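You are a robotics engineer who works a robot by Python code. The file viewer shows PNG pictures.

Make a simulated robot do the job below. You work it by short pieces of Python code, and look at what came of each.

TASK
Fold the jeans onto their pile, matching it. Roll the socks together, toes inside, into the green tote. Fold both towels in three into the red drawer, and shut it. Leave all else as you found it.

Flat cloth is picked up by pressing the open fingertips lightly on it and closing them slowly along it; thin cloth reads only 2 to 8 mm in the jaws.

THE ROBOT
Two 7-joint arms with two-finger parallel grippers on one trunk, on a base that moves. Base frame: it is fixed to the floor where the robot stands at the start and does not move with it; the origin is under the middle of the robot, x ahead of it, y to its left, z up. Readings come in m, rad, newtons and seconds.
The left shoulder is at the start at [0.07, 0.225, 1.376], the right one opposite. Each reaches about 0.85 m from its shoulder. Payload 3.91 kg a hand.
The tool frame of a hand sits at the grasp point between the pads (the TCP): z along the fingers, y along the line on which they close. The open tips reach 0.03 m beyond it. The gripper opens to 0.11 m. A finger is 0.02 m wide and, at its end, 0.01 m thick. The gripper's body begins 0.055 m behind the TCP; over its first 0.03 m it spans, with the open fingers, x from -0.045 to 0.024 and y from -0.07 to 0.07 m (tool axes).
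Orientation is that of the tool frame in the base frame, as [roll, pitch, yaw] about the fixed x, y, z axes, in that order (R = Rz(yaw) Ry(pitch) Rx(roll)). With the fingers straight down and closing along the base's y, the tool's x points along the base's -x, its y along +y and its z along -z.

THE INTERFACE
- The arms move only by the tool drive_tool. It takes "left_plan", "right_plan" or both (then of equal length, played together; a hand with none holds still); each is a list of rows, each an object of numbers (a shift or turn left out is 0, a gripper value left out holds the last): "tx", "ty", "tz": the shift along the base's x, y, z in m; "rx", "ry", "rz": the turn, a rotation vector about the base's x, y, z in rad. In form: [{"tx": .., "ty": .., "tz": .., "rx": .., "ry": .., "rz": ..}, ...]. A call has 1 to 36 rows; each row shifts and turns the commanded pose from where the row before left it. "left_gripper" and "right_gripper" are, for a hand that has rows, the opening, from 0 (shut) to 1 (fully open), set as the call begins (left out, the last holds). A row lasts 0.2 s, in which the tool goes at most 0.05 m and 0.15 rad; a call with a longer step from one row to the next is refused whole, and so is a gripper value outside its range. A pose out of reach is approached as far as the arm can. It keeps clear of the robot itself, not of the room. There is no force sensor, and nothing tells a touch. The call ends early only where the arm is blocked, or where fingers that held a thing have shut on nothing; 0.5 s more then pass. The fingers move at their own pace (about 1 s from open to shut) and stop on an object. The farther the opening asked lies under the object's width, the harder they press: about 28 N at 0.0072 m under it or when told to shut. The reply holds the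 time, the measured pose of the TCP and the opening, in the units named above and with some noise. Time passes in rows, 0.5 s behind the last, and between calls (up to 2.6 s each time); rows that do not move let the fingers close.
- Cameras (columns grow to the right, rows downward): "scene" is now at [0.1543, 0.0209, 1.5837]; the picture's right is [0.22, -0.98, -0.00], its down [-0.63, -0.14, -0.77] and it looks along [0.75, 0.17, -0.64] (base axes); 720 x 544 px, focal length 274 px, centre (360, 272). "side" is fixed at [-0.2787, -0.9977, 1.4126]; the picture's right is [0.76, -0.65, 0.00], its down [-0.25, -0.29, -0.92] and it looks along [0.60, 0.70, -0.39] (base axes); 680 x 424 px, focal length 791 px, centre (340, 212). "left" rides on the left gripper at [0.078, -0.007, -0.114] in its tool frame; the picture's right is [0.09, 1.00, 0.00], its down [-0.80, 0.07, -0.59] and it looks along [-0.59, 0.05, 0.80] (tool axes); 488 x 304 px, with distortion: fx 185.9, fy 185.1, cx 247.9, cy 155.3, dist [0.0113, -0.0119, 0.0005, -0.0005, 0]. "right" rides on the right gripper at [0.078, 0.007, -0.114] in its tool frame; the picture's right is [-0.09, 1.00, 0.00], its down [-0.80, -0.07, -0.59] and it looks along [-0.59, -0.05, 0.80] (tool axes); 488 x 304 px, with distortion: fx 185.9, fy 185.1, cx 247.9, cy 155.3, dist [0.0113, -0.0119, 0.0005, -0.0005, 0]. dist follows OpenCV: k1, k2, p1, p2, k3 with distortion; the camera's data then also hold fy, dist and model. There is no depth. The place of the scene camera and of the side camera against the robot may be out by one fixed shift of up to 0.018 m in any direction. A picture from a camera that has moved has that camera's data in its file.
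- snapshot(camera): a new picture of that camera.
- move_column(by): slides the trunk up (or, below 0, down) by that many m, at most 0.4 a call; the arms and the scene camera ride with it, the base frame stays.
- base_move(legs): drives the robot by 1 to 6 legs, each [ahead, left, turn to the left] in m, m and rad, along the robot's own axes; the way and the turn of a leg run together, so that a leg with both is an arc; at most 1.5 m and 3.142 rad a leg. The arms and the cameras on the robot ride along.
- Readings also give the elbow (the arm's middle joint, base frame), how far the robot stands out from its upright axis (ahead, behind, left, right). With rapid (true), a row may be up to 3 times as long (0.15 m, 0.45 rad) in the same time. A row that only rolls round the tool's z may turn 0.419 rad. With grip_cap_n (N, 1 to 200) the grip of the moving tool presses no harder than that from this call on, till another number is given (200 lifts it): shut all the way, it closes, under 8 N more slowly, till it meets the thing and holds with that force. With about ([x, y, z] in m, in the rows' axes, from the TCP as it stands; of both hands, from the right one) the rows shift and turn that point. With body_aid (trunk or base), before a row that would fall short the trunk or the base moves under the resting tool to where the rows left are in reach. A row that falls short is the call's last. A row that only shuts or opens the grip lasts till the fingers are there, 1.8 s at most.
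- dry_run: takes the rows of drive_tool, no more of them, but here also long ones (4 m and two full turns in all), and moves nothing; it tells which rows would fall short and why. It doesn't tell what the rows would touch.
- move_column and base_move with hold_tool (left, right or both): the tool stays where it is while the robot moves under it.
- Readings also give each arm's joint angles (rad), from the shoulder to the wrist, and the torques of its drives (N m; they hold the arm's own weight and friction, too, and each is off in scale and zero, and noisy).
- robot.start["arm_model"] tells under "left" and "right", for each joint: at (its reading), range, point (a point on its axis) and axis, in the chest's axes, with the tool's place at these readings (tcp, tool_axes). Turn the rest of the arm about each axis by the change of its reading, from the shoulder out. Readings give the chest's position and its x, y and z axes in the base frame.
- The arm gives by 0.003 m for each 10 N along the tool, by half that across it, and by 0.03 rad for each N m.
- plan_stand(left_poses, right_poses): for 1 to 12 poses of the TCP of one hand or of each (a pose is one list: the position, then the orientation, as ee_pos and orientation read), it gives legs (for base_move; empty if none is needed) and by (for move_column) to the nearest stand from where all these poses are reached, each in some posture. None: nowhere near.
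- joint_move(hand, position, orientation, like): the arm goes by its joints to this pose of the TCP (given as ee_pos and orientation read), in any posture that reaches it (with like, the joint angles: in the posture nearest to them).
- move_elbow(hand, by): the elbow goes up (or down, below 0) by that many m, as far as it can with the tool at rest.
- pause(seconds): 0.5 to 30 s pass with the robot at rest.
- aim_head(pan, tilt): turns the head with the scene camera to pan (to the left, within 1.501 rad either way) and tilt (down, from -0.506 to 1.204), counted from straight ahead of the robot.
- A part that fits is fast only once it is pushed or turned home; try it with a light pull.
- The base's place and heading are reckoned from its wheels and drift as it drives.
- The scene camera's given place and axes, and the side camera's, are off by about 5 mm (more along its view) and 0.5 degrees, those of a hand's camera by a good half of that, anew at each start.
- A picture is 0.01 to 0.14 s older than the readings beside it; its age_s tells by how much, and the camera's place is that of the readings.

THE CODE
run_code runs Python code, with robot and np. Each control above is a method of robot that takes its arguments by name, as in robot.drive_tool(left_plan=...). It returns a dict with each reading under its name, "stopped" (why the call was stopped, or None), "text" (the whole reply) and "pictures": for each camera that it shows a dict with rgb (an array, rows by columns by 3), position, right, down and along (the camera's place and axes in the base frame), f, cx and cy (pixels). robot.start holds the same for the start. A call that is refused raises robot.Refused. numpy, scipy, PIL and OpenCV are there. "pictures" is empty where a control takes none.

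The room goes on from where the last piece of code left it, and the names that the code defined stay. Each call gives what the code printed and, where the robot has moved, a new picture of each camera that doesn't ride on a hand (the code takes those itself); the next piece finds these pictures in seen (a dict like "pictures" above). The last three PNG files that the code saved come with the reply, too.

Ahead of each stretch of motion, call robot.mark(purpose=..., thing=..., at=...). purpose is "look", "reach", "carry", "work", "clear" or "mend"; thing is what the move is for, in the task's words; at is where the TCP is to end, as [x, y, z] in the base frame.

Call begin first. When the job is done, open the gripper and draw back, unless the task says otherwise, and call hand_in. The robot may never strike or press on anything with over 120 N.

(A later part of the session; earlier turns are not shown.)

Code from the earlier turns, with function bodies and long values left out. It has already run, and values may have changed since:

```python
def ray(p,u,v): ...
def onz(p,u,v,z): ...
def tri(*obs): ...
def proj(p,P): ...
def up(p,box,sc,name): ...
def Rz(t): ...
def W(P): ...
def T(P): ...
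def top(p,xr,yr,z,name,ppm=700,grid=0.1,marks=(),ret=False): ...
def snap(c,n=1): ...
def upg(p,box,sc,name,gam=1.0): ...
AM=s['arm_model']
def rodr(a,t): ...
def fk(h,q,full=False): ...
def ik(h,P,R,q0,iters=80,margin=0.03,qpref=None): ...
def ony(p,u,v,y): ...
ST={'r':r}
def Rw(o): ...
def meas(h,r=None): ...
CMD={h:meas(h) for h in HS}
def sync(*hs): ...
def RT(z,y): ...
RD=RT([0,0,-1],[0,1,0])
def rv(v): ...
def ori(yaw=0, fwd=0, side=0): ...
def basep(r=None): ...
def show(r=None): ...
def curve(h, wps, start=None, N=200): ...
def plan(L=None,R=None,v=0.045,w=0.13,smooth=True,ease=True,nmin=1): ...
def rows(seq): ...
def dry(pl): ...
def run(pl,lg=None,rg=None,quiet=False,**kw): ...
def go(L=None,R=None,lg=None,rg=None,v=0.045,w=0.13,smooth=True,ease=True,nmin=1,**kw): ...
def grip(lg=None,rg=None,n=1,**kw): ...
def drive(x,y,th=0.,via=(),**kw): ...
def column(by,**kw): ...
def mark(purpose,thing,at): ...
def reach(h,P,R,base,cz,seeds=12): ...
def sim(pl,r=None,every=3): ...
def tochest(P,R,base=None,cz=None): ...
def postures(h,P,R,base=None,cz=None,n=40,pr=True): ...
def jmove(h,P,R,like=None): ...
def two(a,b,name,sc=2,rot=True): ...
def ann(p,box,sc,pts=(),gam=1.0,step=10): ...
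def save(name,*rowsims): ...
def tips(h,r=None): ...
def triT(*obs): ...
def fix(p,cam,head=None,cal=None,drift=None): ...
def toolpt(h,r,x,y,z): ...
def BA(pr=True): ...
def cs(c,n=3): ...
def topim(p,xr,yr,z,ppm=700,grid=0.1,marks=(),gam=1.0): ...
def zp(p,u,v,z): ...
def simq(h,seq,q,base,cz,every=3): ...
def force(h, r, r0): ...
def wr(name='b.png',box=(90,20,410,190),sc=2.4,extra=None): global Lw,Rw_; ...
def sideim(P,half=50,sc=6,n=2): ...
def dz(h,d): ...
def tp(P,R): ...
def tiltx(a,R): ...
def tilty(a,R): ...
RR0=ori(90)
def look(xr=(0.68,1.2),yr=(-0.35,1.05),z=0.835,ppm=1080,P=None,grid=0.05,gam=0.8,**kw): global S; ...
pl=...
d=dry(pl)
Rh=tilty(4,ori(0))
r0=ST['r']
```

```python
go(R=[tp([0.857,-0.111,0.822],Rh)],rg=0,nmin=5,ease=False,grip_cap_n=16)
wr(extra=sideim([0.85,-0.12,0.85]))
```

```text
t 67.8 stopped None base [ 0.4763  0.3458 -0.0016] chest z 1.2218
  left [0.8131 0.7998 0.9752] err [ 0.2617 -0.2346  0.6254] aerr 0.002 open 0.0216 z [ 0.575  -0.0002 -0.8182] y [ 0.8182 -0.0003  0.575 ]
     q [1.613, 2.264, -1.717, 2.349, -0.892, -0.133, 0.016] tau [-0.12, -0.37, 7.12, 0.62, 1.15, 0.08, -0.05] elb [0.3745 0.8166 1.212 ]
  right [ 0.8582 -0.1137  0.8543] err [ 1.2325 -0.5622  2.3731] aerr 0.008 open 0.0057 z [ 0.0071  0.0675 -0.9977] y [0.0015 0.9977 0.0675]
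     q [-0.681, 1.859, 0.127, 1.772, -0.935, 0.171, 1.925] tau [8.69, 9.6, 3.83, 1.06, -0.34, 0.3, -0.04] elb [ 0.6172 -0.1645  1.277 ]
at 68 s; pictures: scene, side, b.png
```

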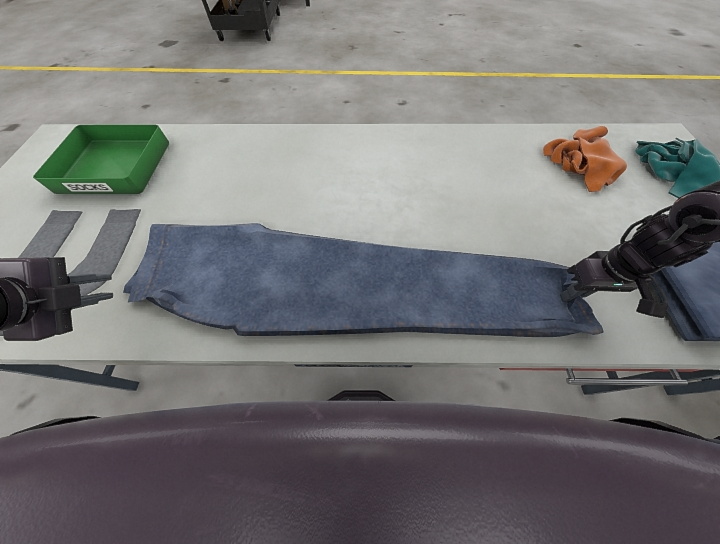

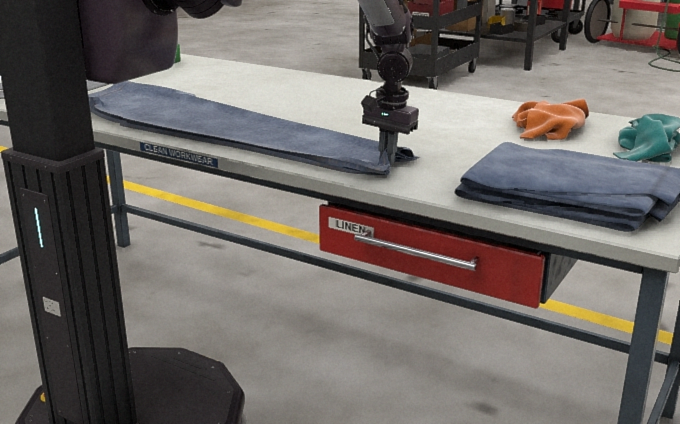

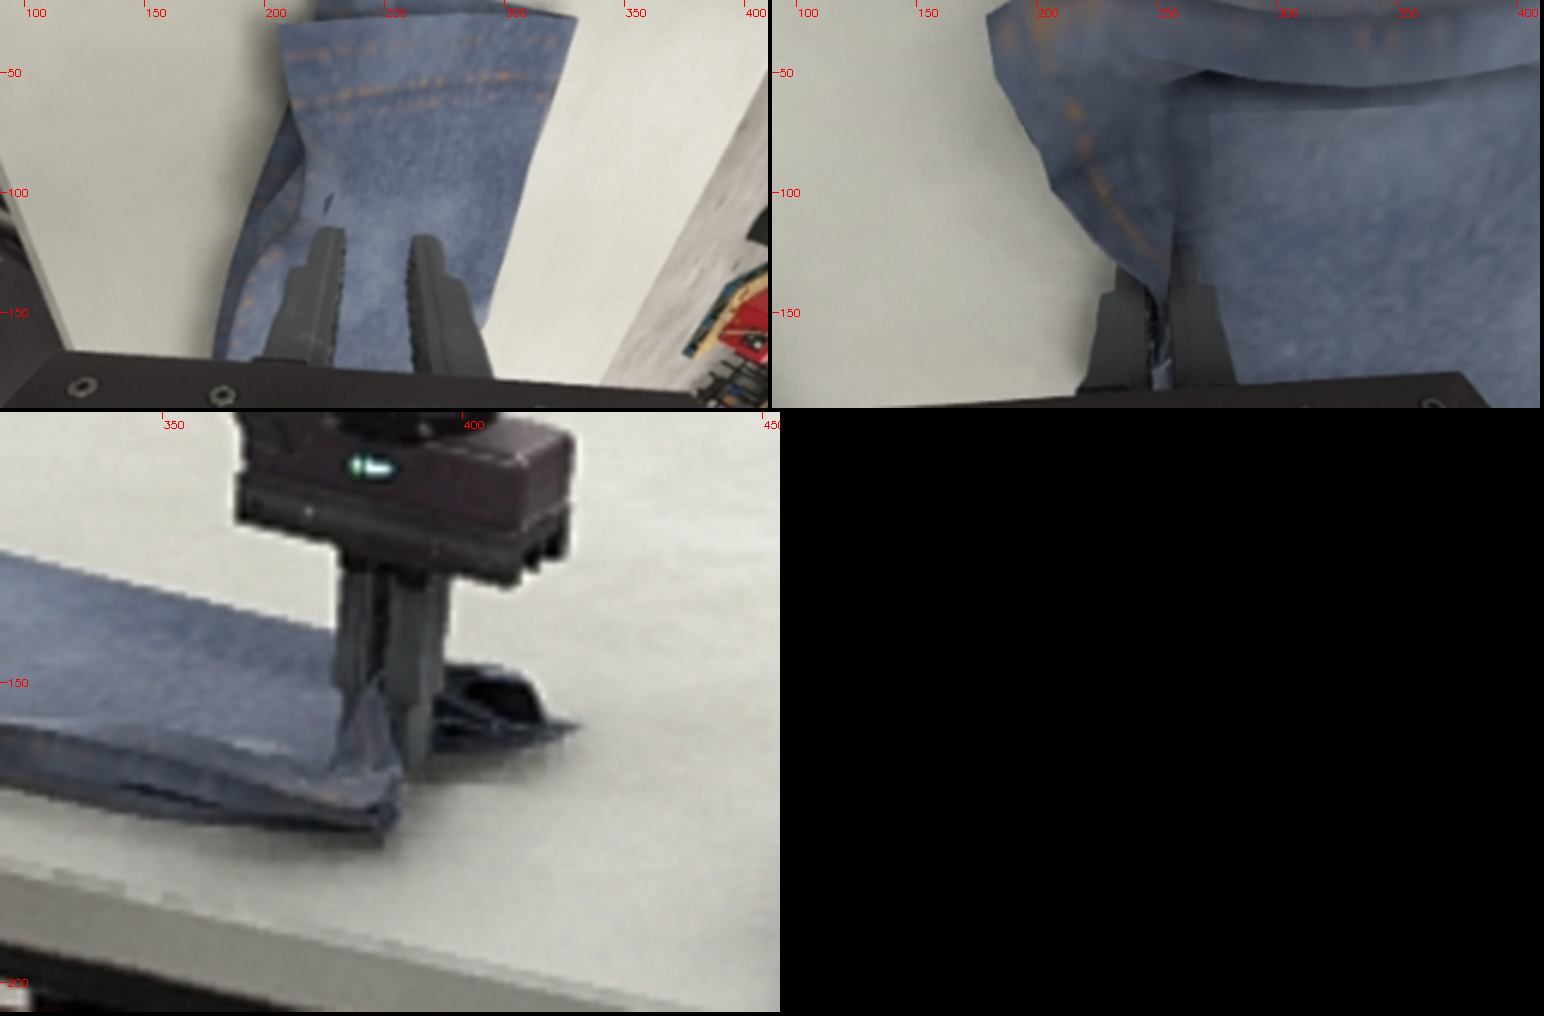

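```python
Z0=0.825
RR=[tp([0.857,-0.085,Z0+0.05],tilty(8,RD)),tp([0.858,-0.025,Z0+0.125],tilty(12,RD)),tp([0.86,0.07,Z0+0.20],tilty(8,RD)),tp([0.862,0.18,Z0+0.235],tilty(0,RD)),tp([0.863,0.30,Z0+0.195],tilty(-12,RD)),tp([0.865,0.40,Z0+0.11],tilty(-22,RD)),tp([0.865,0.445,Z0+0.04],tilty(-28,RD))]
d=dry(plan(R=RR,v=0.03))
```

```text
DRY 28 rows: right hand would fall short: row 17, 18, 19, 20, 21, 22, 23, 24, 25, 26, 27, 28 (row 17: joint 2, 5, 7 at its end (1 is at the shoulder); short by 0.025 m and 0.035 rad; no clear posture reaches the last pose from here; it does with the base 0.071 m ahead and 0.071 to the left and the trunk moved by 0.15; it does with the tool turned by [0.244, 0.419, -0.175] rad about the base axes; with body_aid the robot looks for a place from which the rows are in reach)
at 68 s; pictures: scene, side
```

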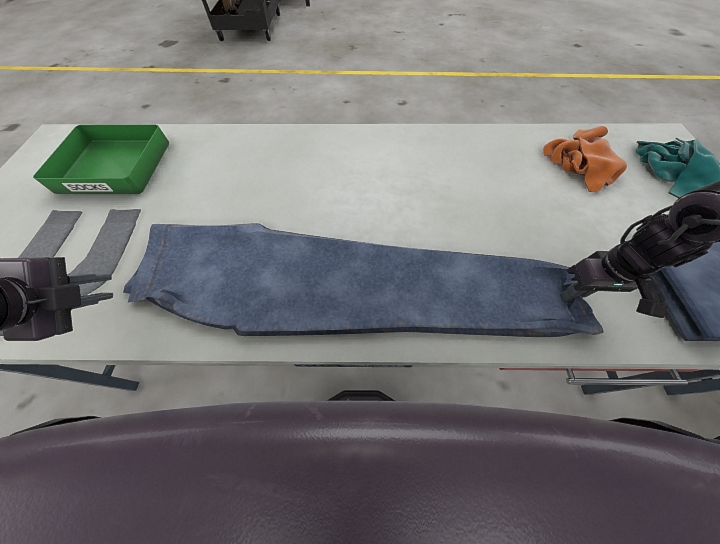

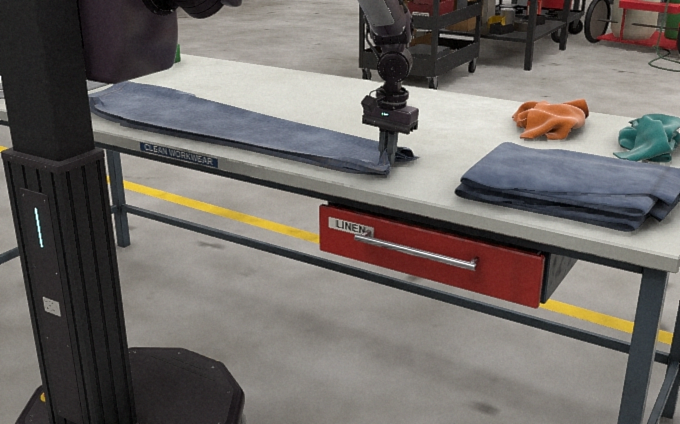

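```python
RR=[tp([0.857,-0.088,Z0+0.05],tilty(8,RD)),tp([0.859,-0.035,Z0+0.125],tilty(8,RD)),tp([0.862,0.04,Z0+0.20],tilty(0,RD))]
pl=plan(R=RR,v=0.03);d=dry(pl)
mark('work','jeans',RR[-1][0])
if 'every row' in d['text']:
    run(pl);wr(extra=sideim([0.86,0.05,0.92],half=75,sc=4))
```

```text
DRY 11 rows: every row is in reach
t 71.0 stopped None base [ 0.4762  0.3459 -0.0016] chest z 1.2211
  left [0.8133 0.8002 0.975 ] err [0.5097 0.2109 0.4254] aerr 0.002 open 0.0216 z [ 0.575  -0.0002 -0.8182] y [ 0.8182 -0.0003  0.575 ]
     q [1.613, 2.265, -1.714, 2.351, -0.894, -0.131, 0.017] tau [-0.26, -0.7, 7.15, 0.51, 1.18, 0.05, -0.06] elb [0.3745 0.8166 1.211 ]
  right [0.8622 0.0401 1.0561] err [0.2133 0.0856 1.1   ] aerr 0.004 open 0.0053 z [ 0.002   0.0016 -1.    ] y [0.003  1.     0.0016]
     q [-0.318, 2.187, 0.422, 2.187, -1.232, 0.483, 2.501] tau [11.34, 8.76, 5.73, -2.74, -0.25, 0.21, -0.1] elb [ 0.6206 -0.1182  1.387 ]
at 71 s; pictures: scene, side, b.png
```

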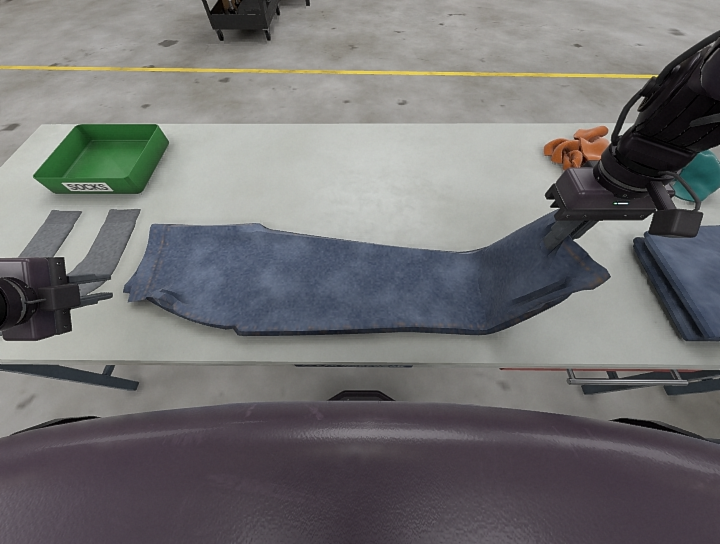

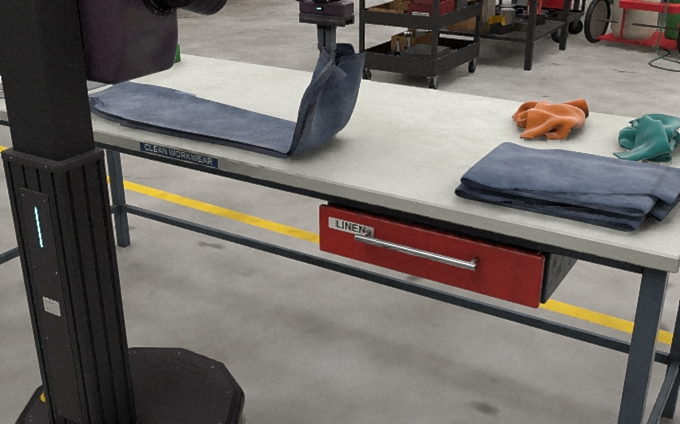

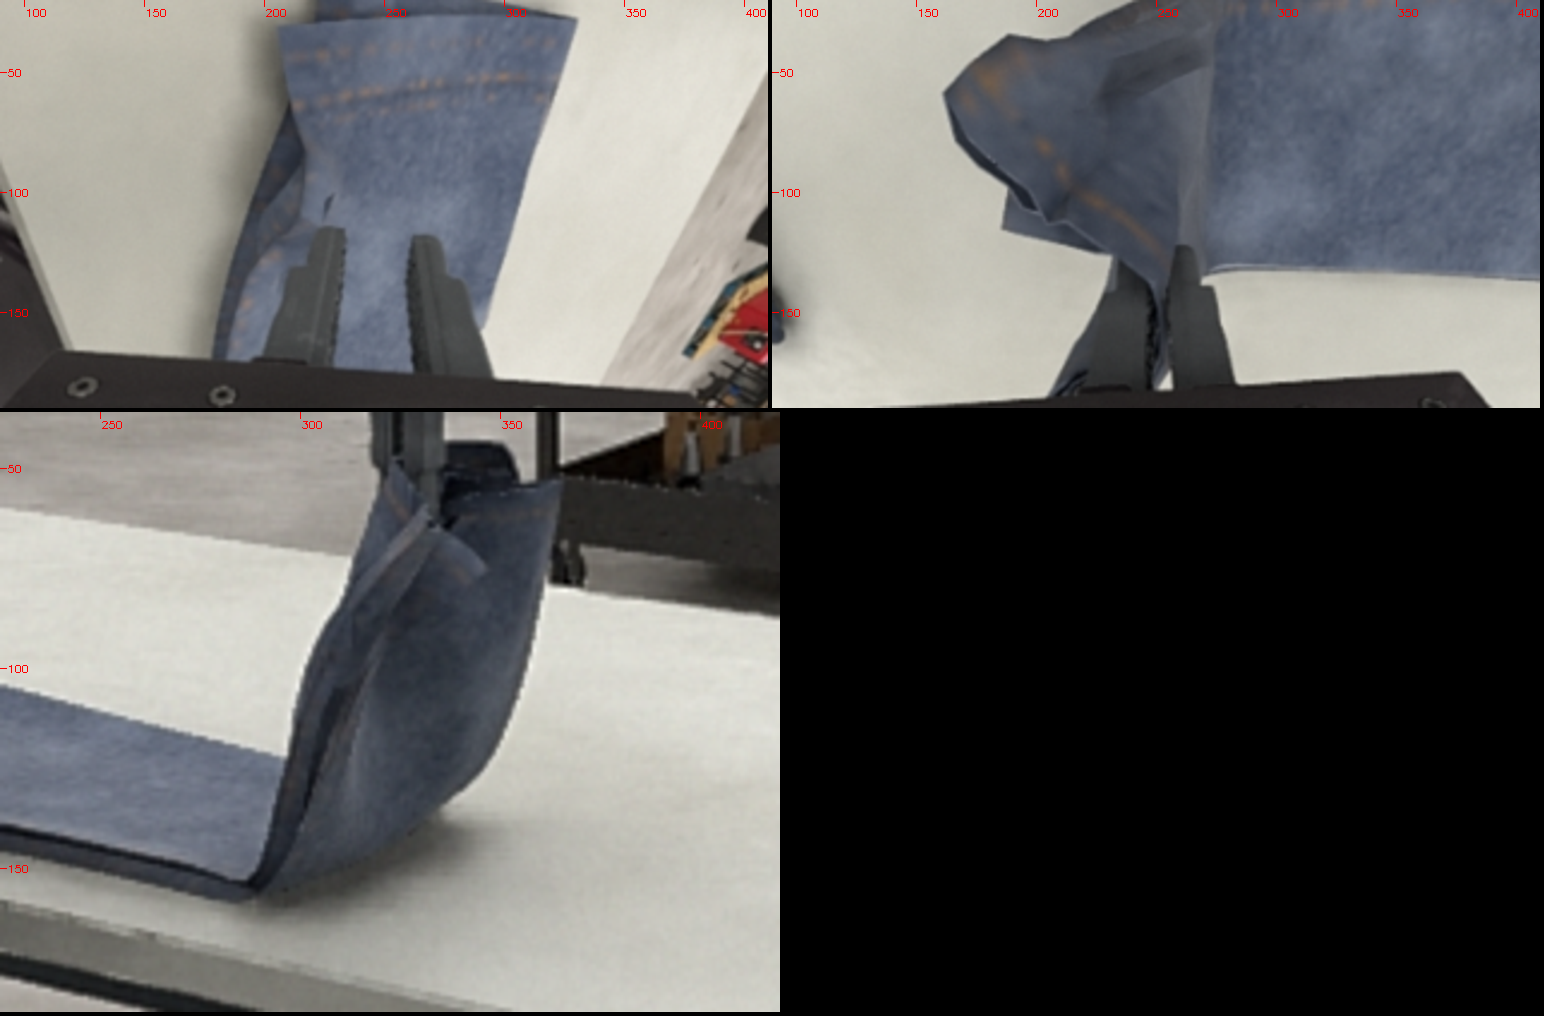

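```python
mark('work','jeans',[0.865,0.46,0.89])
drive(0.476,0.645,0.)
RR=[tp([0.864,0.385,Z0+0.14],tilty(-14,RD)),tp([0.865,0.425,Z0+0.085],tilty(-27,RD)),tp([0.865,0.443,Z0+0.04],tilty(-38,RD))]
pl=plan(R=RR,v=0.025,w=0.1);d=dry(pl)
```

```text
t 73.4 stopped None base [ 0.4802  0.6502 -0.0036] chest z 1.2211
  left [0.8133 1.0945 0.9762] err [0. 0. 0.] aerr 0.000 open 0.0216 z [ 0.575   0.0025 -0.8182] y [0.8182 0.0001 0.575 ]
     q [1.613, 2.265, -1.714, 2.353, -0.894, -0.131, 0.017] tau [-0.41, -0.5, 6.73, 0.03, 1.22, 0.15, -0.11] elb [0.3741 1.1129 1.211 ]
  right [0.8632 0.3345 1.0554] err [0. 0. 0.] aerr 0.000 open 0.0053 z [ 0.002   0.0036 -1.    ] y [0.002  1.     0.0036]
     q [-0.318, 2.185, 0.421, 2.187, -1.232, 0.483, 2.501] tau [10.66, 9.12, 6.11, -2.27, -0.02, 0.22, -0.06] elb [0.6213 0.1786 1.386 ]
DRY 11 rows: right hand would fall short: row 7, 8, 9, 10, 11 (row 7: joint 2, 5, 7 at its end (1 is at the shoulder); short by 0.019 m and 0.07 rad; another posture of the arm reaches the last pose; with body_aid the robot looks for a place from which the rows are in reach)
at 73 s; pictures: scene, side
```

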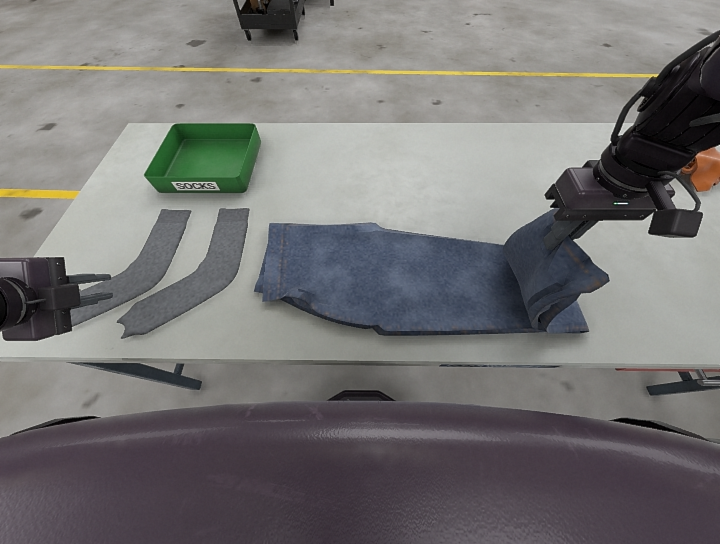

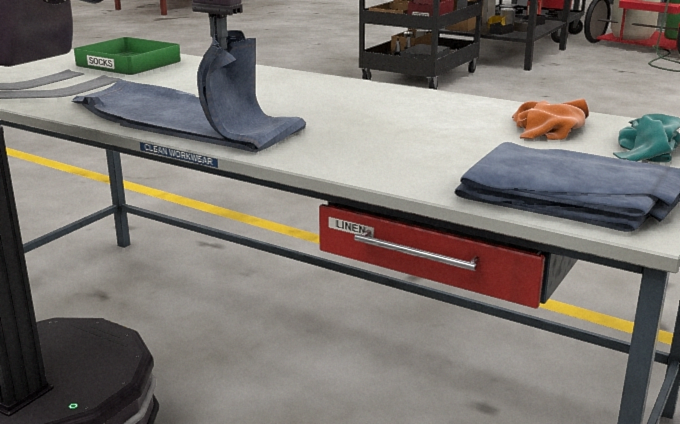

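```python
def basep(r=None):
    r=r or ST['r'];c=T(r['chest position']);ax=T(r['chest axes'][0]);th=np.arctan2(ax[1],ax[0])
    return np.array([c[0]-0.004*np.cos(th),c[1]-0.004*np.sin(th),th])
print(basep(),ST['r']['chest axes'])
look(yr=(0.0,1.4),P=[0.86,0.3,0.92],half=75,sc=4)
for e in(-25,-15,-8):
    RR=[tp([0.864,0.385,Z0+0.14],tilty(e/3,RD)),tp([0.865,0.425,Z0+0.085],tilty(e*.7,RD)),tp([0.865,0.443,Z0+0.04],tilty(e,RD))]
    d=dry(plan(R=RR,v=0.025,w=0.1))
```

```text
[ 0.4777  0.6422 -0.003 ] [[0.9531, 0.3028, -0.0019], [-0.3028, 0.9531, 0.0017], [0.0023, -0.001, 1.0]]
DRY 11 rows: right hand would fall short: row 8, 9, 10, 11 (row 8: joint 1, 2, 7 at its end (1 is at the shoulder); short by 0.007 m and 0.017 rad; the last pose is in reach with the trunk moved by 0.1 m; with body_aid the robot looks for a place from which the rows are in reach)
DRY 11 rows: right hand would fall short: row 10, 11 (row 10: joint 1, 2, 7 at its end (1 is at the shoulder); short by 0.014 m and 0.017 rad; another posture of the arm reaches the last pose; with body_aid the robot looks for a place from which the rows are in reach)
DRY 10 rows: every row is in reach
at 74 s; pictures: scene, side, a.png, b.png
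```

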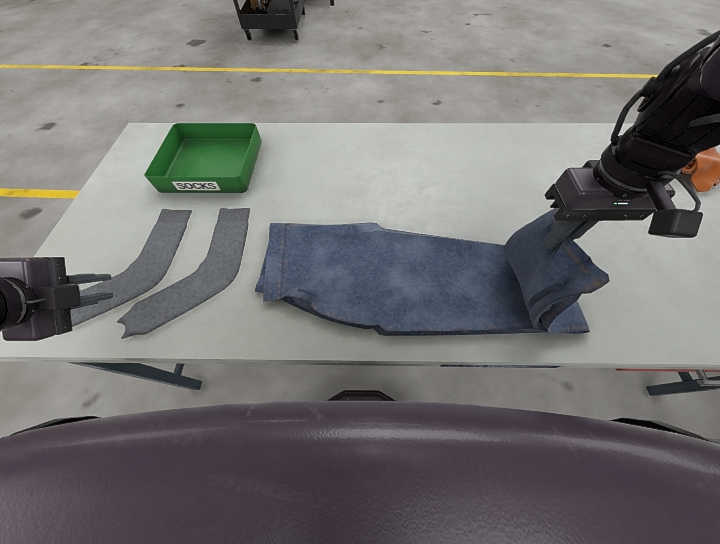

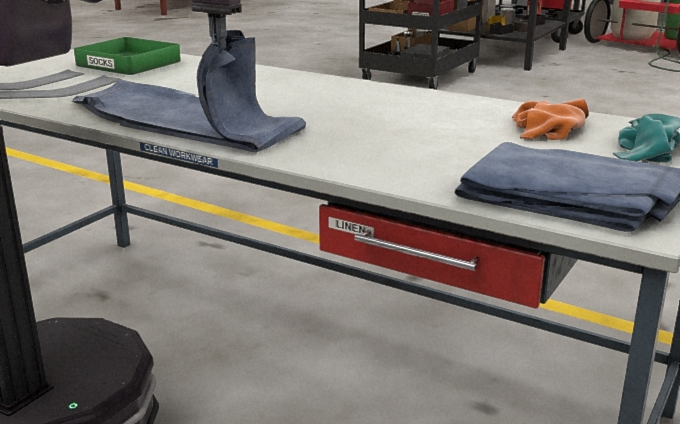

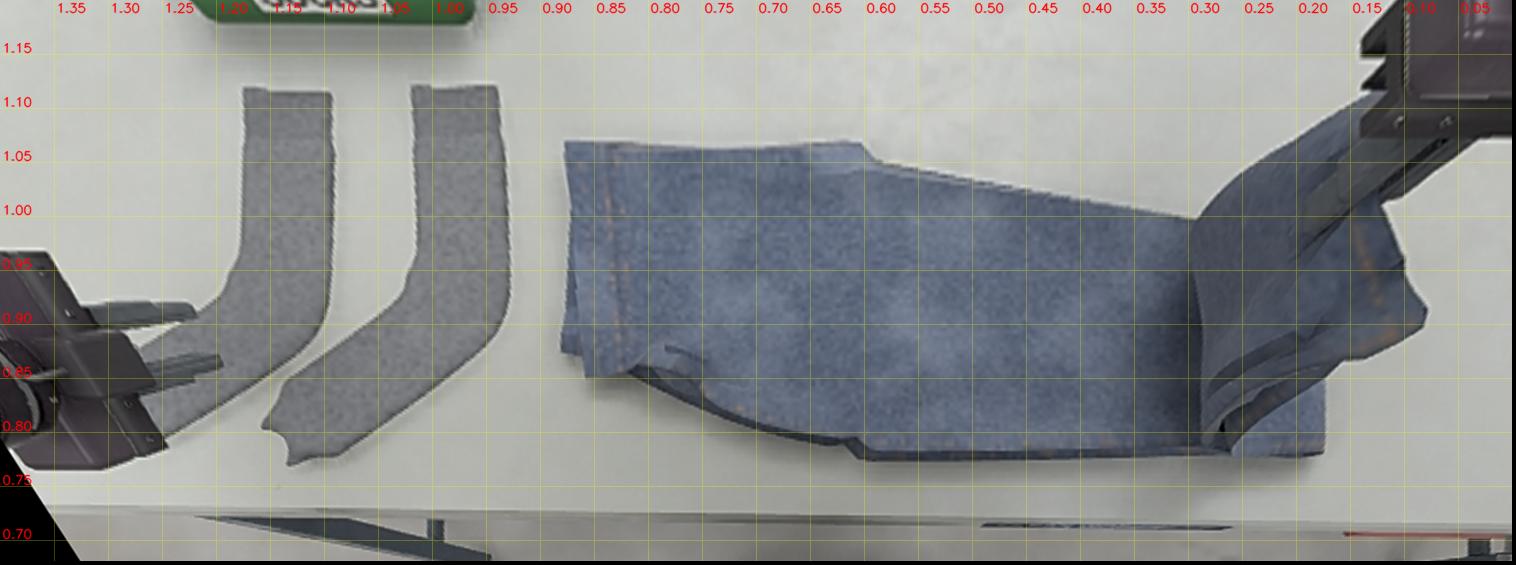

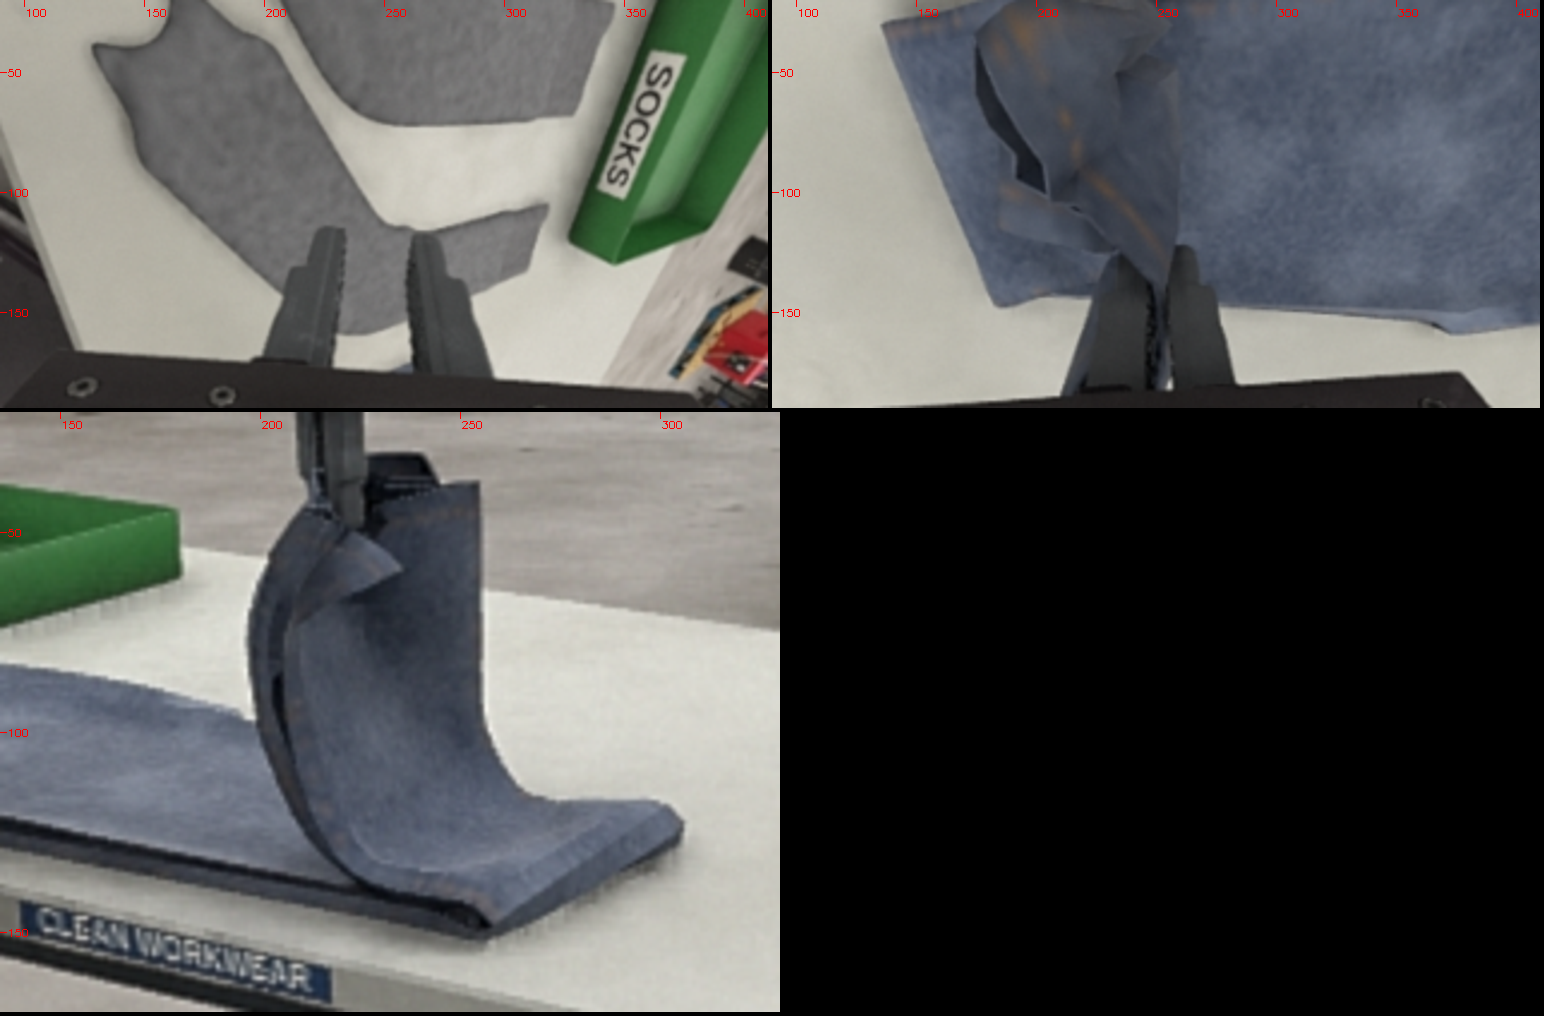

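```python
def simm(h,wps,base,cz,q=None,start=None,pr=False):
    old=CMD[h]
    if start is not None:CMD[h]=start
    sq=plan(**{'L' if h=='left' else 'R':wps},v=0.03,w=0.1)[h];CMD[h]=old
    q=np.array(ST['r'][h+'_joint angles'] if q is None else q,float);rg=np.array(AM[h]['range']);em=0;mm=9
    for P,R in sq:
        q,e=ik(h,*tochest(P,R,base,cz),q,margin=0.08);em=max(em,e)
        if pr:print(np.round(P,3),q.round(2),'%.3f'%e)
    return q,em,fk(h,q,True)[2][3]
RR=[tp([0.864,0.385,Z0+0.14],tilty(-14,RD)),tp([0.865,0.425,Z0+0.085],tilty(-28,RD)),tp([0.865,0.443,Z0+0.04],tilty(-40,RD))]
for bx in(0.478,0.40):
 for by in(0.642,0.72,0.80,0.88):
  for cz in(1.221,1.33,1.42):
    q=np.array(ST['r']['right_joint angles'])
    for f in np.linspace(0,1,8): q,e=ik('right',*tochest(*CMD['right'],(0.478+(bx-0.478)*f,0.642+(by-0.642)*f,0),1.221+(cz-1.221)*f),q)
    q,em,el=simm('right',RR,(bx,by,0),cz,q);print(bx,by,cz,q.round(2),'%.3f'%em,el.round(2))
```

```text
0.478 0.642 1.221 [-1.07  2.49  0.82  2.19 -1.39 -0.03  2.92] 0.134 [ 0.29 -0.4   0.11]
0.478 0.642 1.33 [-1.07  2.49  0.58  2.2  -1.11 -0.17  2.91] 0.184 [ 0.29 -0.4   0.1 ]
0.478 0.642 1.42 [-1.07  2.49  0.36  2.05 -0.76 -0.12  2.64] 0.244 [ 0.29 -0.4   0.1 ]
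0.478 0.72 1.221 [-1.07  2.49  0.7   2.17 -1.39 -0.11  2.92] 0.087 [ 0.29 -0.4   0.11]
0.478 0.72 1.33 [-1.07  2.49  0.46  2.15 -1.08 -0.23  2.84] 0.143 [ 0.29 -0.4   0.1 ]
0.478 0.72 1.42 [-1.07  2.49  0.29  2.12 -0.83 -0.28  2.75] 0.200 [ 0.29 -0.4   0.1 ]
0.478 0.8 1.221 [-1.07  2.49  0.58  2.1  -1.39 -0.17  2.85] 0.043 [ 0.29 -0.4   0.1 ]
0.478 0.8 1.33 [-1.07  2.49  0.32  2.07 -1.02 -0.27  2.76] 0.107 [ 0.29 -0.4   0.1 ]
0.478 0.8 1.42 [-1.07  2.49  0.16  2.06 -0.77 -0.31  2.67] 0.170 [ 0.29 -0.4   0.1 ]
0.478 0.88 1.221 [-1.07  2.49  0.4   1.99 -1.28 -0.23  2.74] 0.006 [ 0.29 -0.4   0.1 ]
0.478 0.88 1.33 [-1.07  2.49  0.17  1.98 -0.91 -0.29  2.65] 0.078 [ 0.29 -0.4   0.1 ]
0.478 0.88 1.42 [-1.07  2.49  0.03  1.97 -0.67 -0.31  2.58] 0.148 [ 0.28 -0.41  0.1 ]
0.4 0.642 1.221 [-1.07  2.49  0.85  2.06 -1.39 -0.05  2.82] 0.150 [ 0.29 -0.4   0.11]
0.4 0.642 1.33 [-1.07  2.49  0.6   2.07 -1.08 -0.15  2.78] 0.199 [ 0.29 -0.4   0.1 ]
0.4 0.642 1.42 [-1.07  2.49  0.4   1.94 -0.77 -0.07  2.57] 0.257 [ 0.29 -0.4   0.1 ]
0.4 0.72 1.221 [-1.07  2.49  0.74  2.   -1.39 -0.1   2.75] 0.105 [ 0.29 -0.4   0.11]
0.4 0.72 1.33 [-1.07  2.49  0.5   2.01 -1.06 -0.19  2.71] 0.160 [ 0.29 -0.4   0.1 ]
0.4 0.72 1.42 [-1.07  2.49  0.33  2.   -0.82 -0.22  2.65] 0.217 [ 0.29 -0.4   0.1 ]
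0.4 0.8 1.221 [-1.07  2.49  0.61  1.9  -1.33 -0.14  2.66] 0.065 [ 0.29 -0.4   0.1 ]
0.4 0.8 1.33 [-1.07  2.49  0.37  1.93 -1.   -0.21  2.63] 0.126 [ 0.29 -0.4   0.1 ]
0.4 0.8 1.42 [-1.07  2.49  0.22  1.94 -0.77 -0.24  2.58] 0.187 [ 0.29 -0.4   0.1 ]
0.4 0.88 1.221 [-1.07  2.49  0.46  1.79 -1.24 -0.16  2.54] 0.032 [ 0.29 -0.4   0.1 ]
0.4 0.88 1.33 [-1.07  2.49  0.24  1.83 -0.91 -0.21  2.54] 0.100 [ 0.29 -0.4   0.1 ]
0.4 0.88 1.42 [-1.07  2.49  0.1   1.86 -0.69 -0.23  2.51] 0.167 [ 0.28 -0.41  0.1 ]
at 74 s; pictures: none, as the robot has not moved
```

```python
def manifold(h,P,R,q,base=None,cz=None,n=60,step=0.08):
    Pc,Rc=tochest(P,R,base,cz);rg=np.array(AM[h]['range']);out=[]
    for sg in(1,-1):
        qq,e=ik(h,Pc,Rc,q);prev=None;o=[]
        for k in range(n):
            p,r,pts,axs=fk(h,qq,True);J=np.vstack([np.cross(axs,p-pts).T,axs.T]);nv=np.linalg.svd(J)[2][-1]
            if prev is None:nv*=sg*np.sign(nv[0])
            elif nv@prev<0:nv=-nv
            prev=nv;q2=qq+step*nv
            if (q2<rg[:,0]+.03).any() or (q2>rg[:,1]-.03).any():break
            qq,e=ik(h,Pc,Rc,q2);o.append((qq,fk(h,qq,True)[2][3]))
        out=out+o if sg==1 else o[::-1]+out
    return out
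for q,e in manifold('right',*CMD['right'],ST['r']['right_joint angles'])[::3]:print(q.round(2),e.round(2))
print();_=postures('right',*RR[-1])
print();_=postures('right',*RR[-1],base=(0.478,0.80,0))
```

```text
[-0.51  2.05  0.67  2.15 -1.42  0.41  2.45] [ 0.15 -0.48  0.12]
[-0.4   2.13  0.52  2.16 -1.31  0.45  2.48] [ 0.15 -0.47  0.15]
[-0.28  2.26  0.34  2.18 -1.13  0.52  2.52] [ 0.14 -0.45  0.18]
[-0.23  2.38  0.22  2.2  -0.98  0.56  2.56] [ 0.13 -0.43  0.21]
[-0.19  2.5   0.12  2.21 -0.81  0.6   2.61] [ 0.13 -0.4   0.24]


[ 1.92  0.49 -2.51  1.97 -1.44 -0.13  2.96] m 0.03 [ 0.33 -0.35  0.08]
at 74 s; pictures: none, as the robot has not moved
```

```python
RR=[tp([0.864,0.385,Z0+0.14],tilty(-3,RD)),tp([0.865,0.425,Z0+0.085],tilty(-6,RD)),tp([0.865,0.445,Z0+0.035],tilty(-8,RD))]
R2_=[tp([0.865,0.48,Z0+0.03],tilty(0,RD)),tp([0.865,0.525,Z0+0.035],tilty(12,RD)),tp([0.865,0.52,Z0+0.10],tilty(15,RD))]
d=dry(plan(R=RR+R2_,v=0.025,w=0.1))
```

```text
DRY 17 rows: every row is in reach
at 74 s; pictures: scene, side
```

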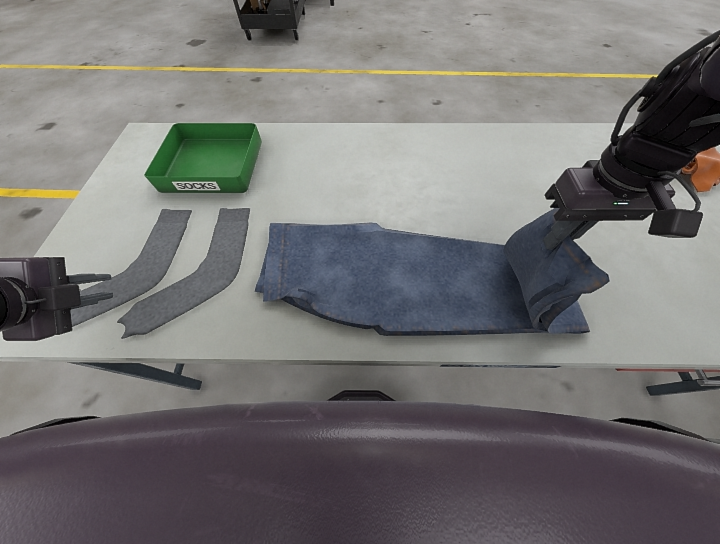

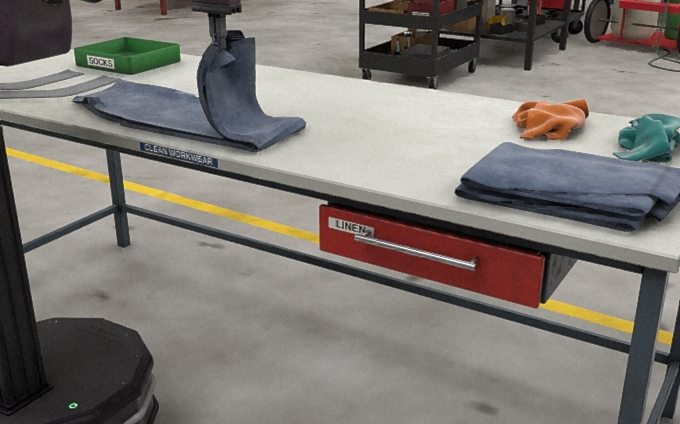

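```python
mark('work','jeans',RR[-1][0])
go(R=RR,v=0.025,w=0.1)
look(yr=(0.0,1.4),P=[0.86,0.4,0.88],half=50,sc=6)
```

```text
t 76.8 stopped None base [ 0.4784  0.6457 -0.0029] chest z 1.2222
  left [0.8133 1.0972 0.9751] err [ 0.033   2.7201 -1.1   ] aerr 0.004 open 0.0216 z [ 0.575  -0.0007 -0.8182] y [0.8182 0.0024 0.575 ]
     q [1.613, 2.267, -1.717, 2.353, -0.89, -0.133, 0.016] tau [-0.42, -0.93, 7.15, -0.03, 1.17, 0.08, -0.1] elb [0.3741 1.1129 1.212 ]
  right [0.8641 0.4517 0.8904] err [-0.8864  2.5275  0.692 ] aerr 0.003 open 0.0053 z [ 0.002  -0.1372 -0.9905] y [ 0.0003  0.9905 -0.1372]
     q [-1.141, 2.553, 0.803, 2.107, -1.089, 0.031, 2.958] tau [16.14, 2.72, 5.14, -0.19, -0.56, 0.05, -0.01] elb [0.7883 0.2637 1.317 ]
at 77 s; pictures: scene, side, a.png, b.png
```

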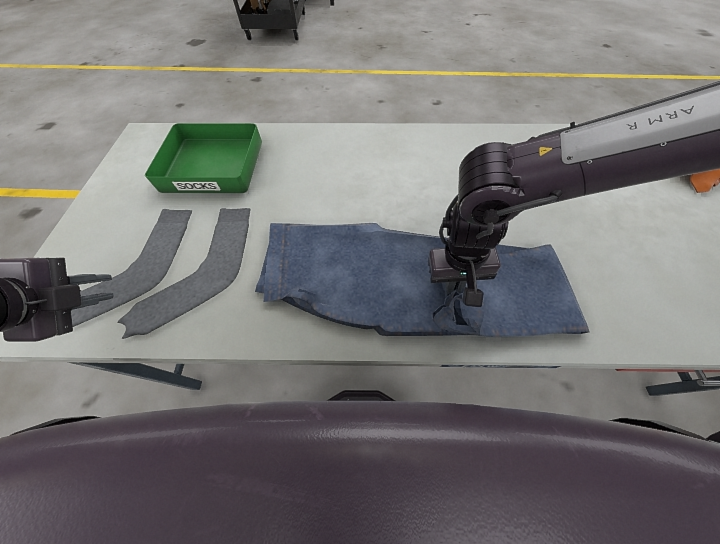

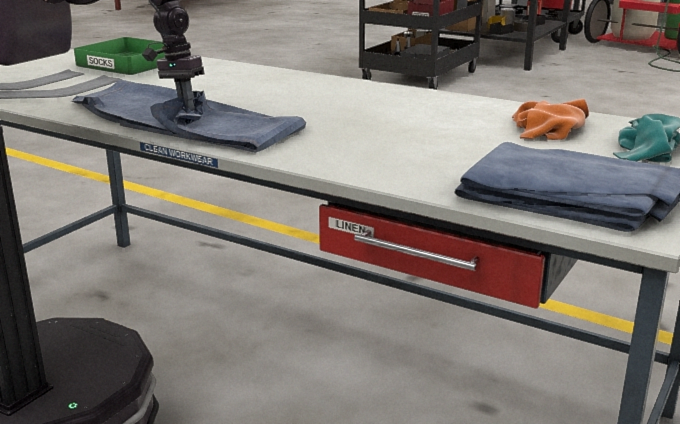

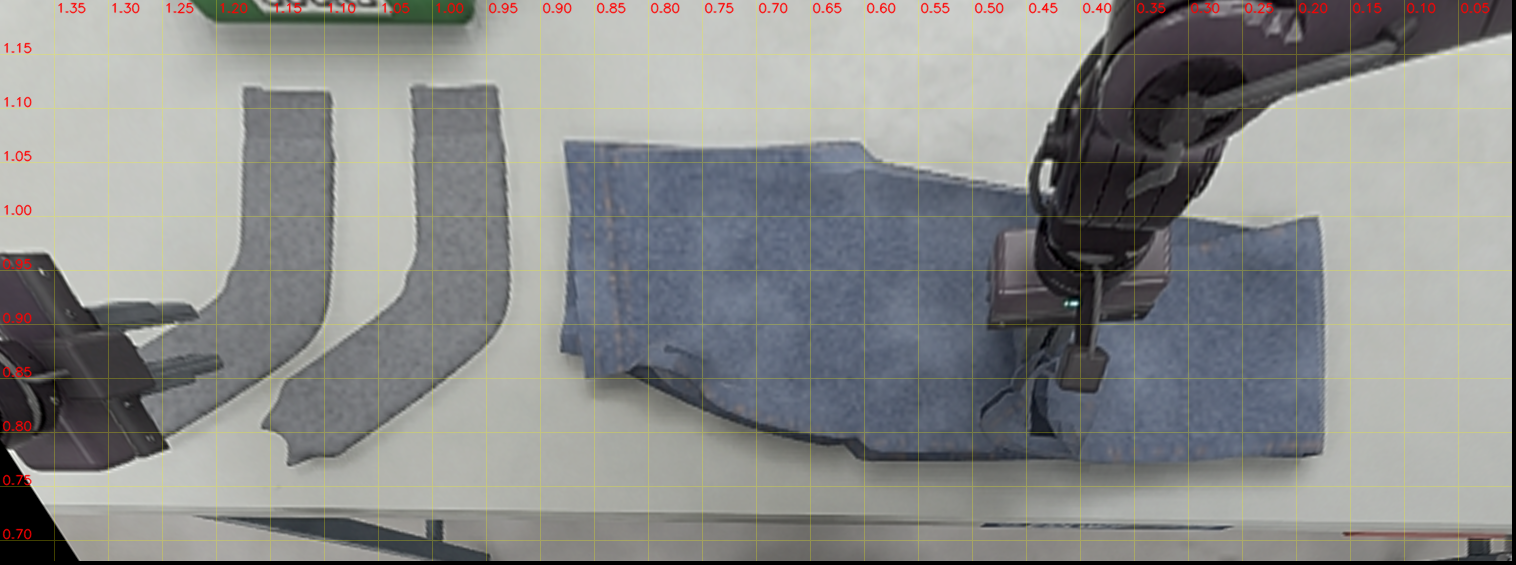

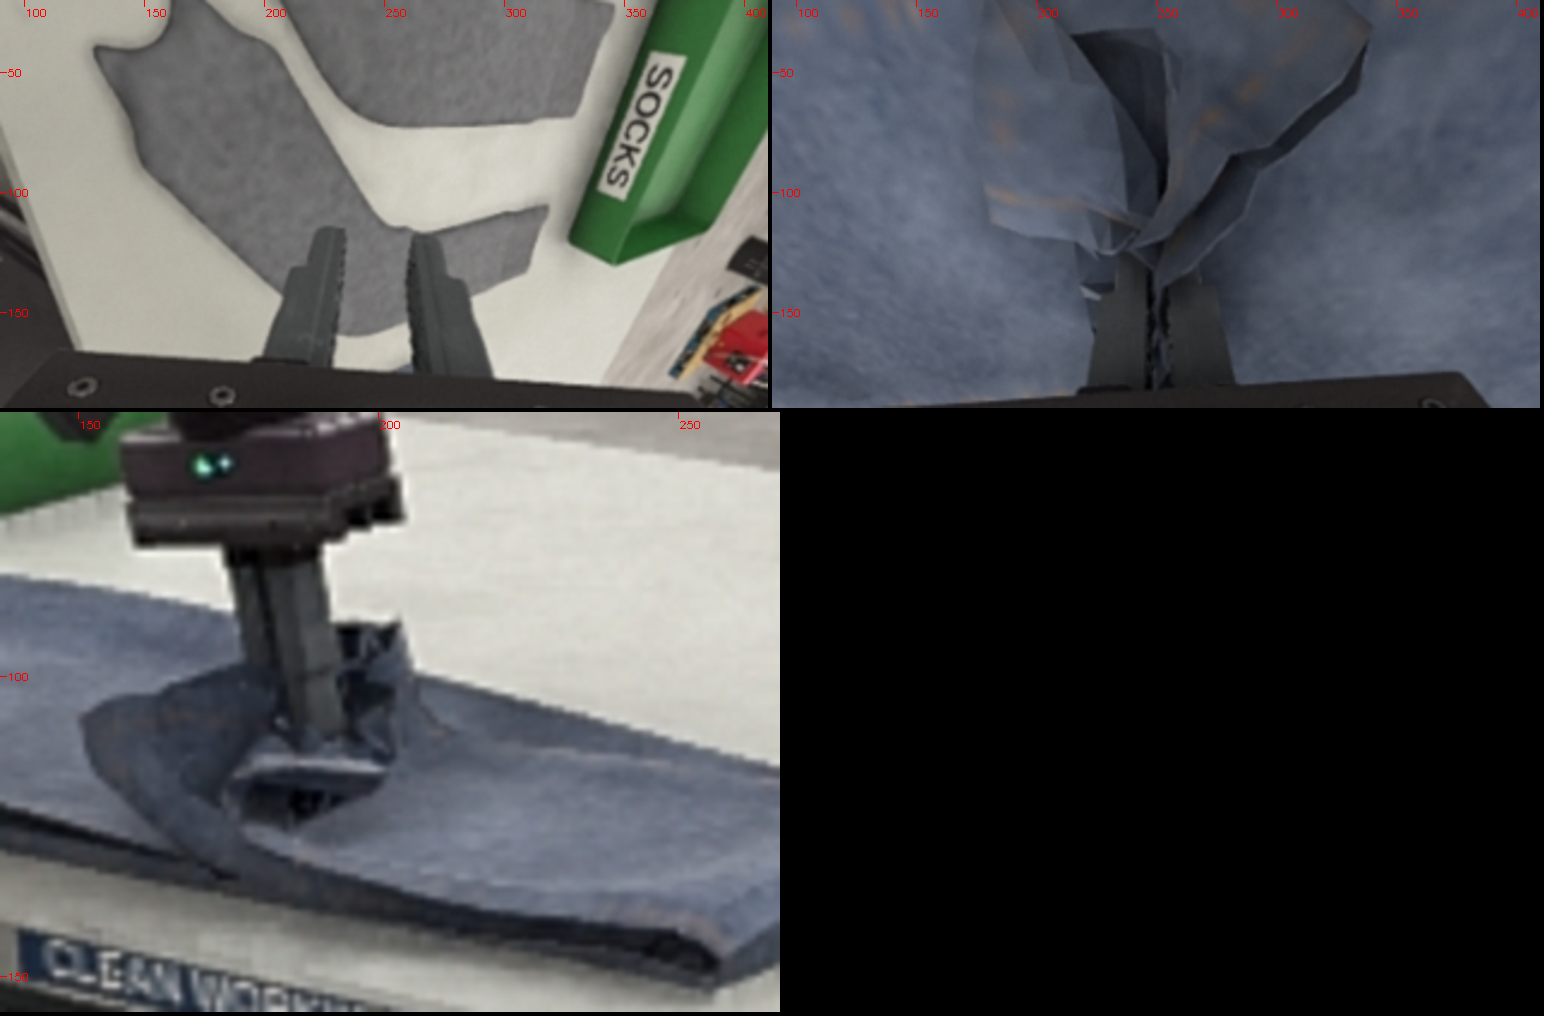

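```python
mark('clear','jeans',R2_[-1][0])
grip(rg=0.025,quiet=True)
go(R=R2_,v=0.02,w=0.1)
look(yr=(0.0,1.4),P=[0.86,0.4,0.88],half=50,sc=6)
```

```text
t 84.6 stopped None base [ 0.4782  0.6457 -0.0029] chest z 1.2217
  left [0.8134 1.0975 0.975 ] err [ 0.1247  3.0057 -1.2   ] aerr 0.004 open 0.0216 z [ 0.575  -0.0007 -0.8182] y [0.8182 0.0024 0.575 ]
     q [1.613, 2.267, -1.716, 2.353, -0.894, -0.131, 0.017] tau [-0.19, -1.14, 7.28, 0.67, 1.17, 0.03, -0.04] elb [0.3741 1.1129 1.212 ]
  right [0.8653 0.5152 0.9543] err [0.2727 2.9511 0.3222] aerr 0.004 open 0.0253 z [-0.0019  0.2557 -0.9667] y [0.0005 0.9668 0.2557]
     q [-0.991, 2.346, 0.848, 2.206, -0.859, 0.22, 2.915] tau [13.64, 3.9, 5.84, -0.56, 0.34, 0.11, -0.06] elb [0.7402 0.2151 1.332 ]
at 85 s; pictures: scene, side, a.png, b.png
```

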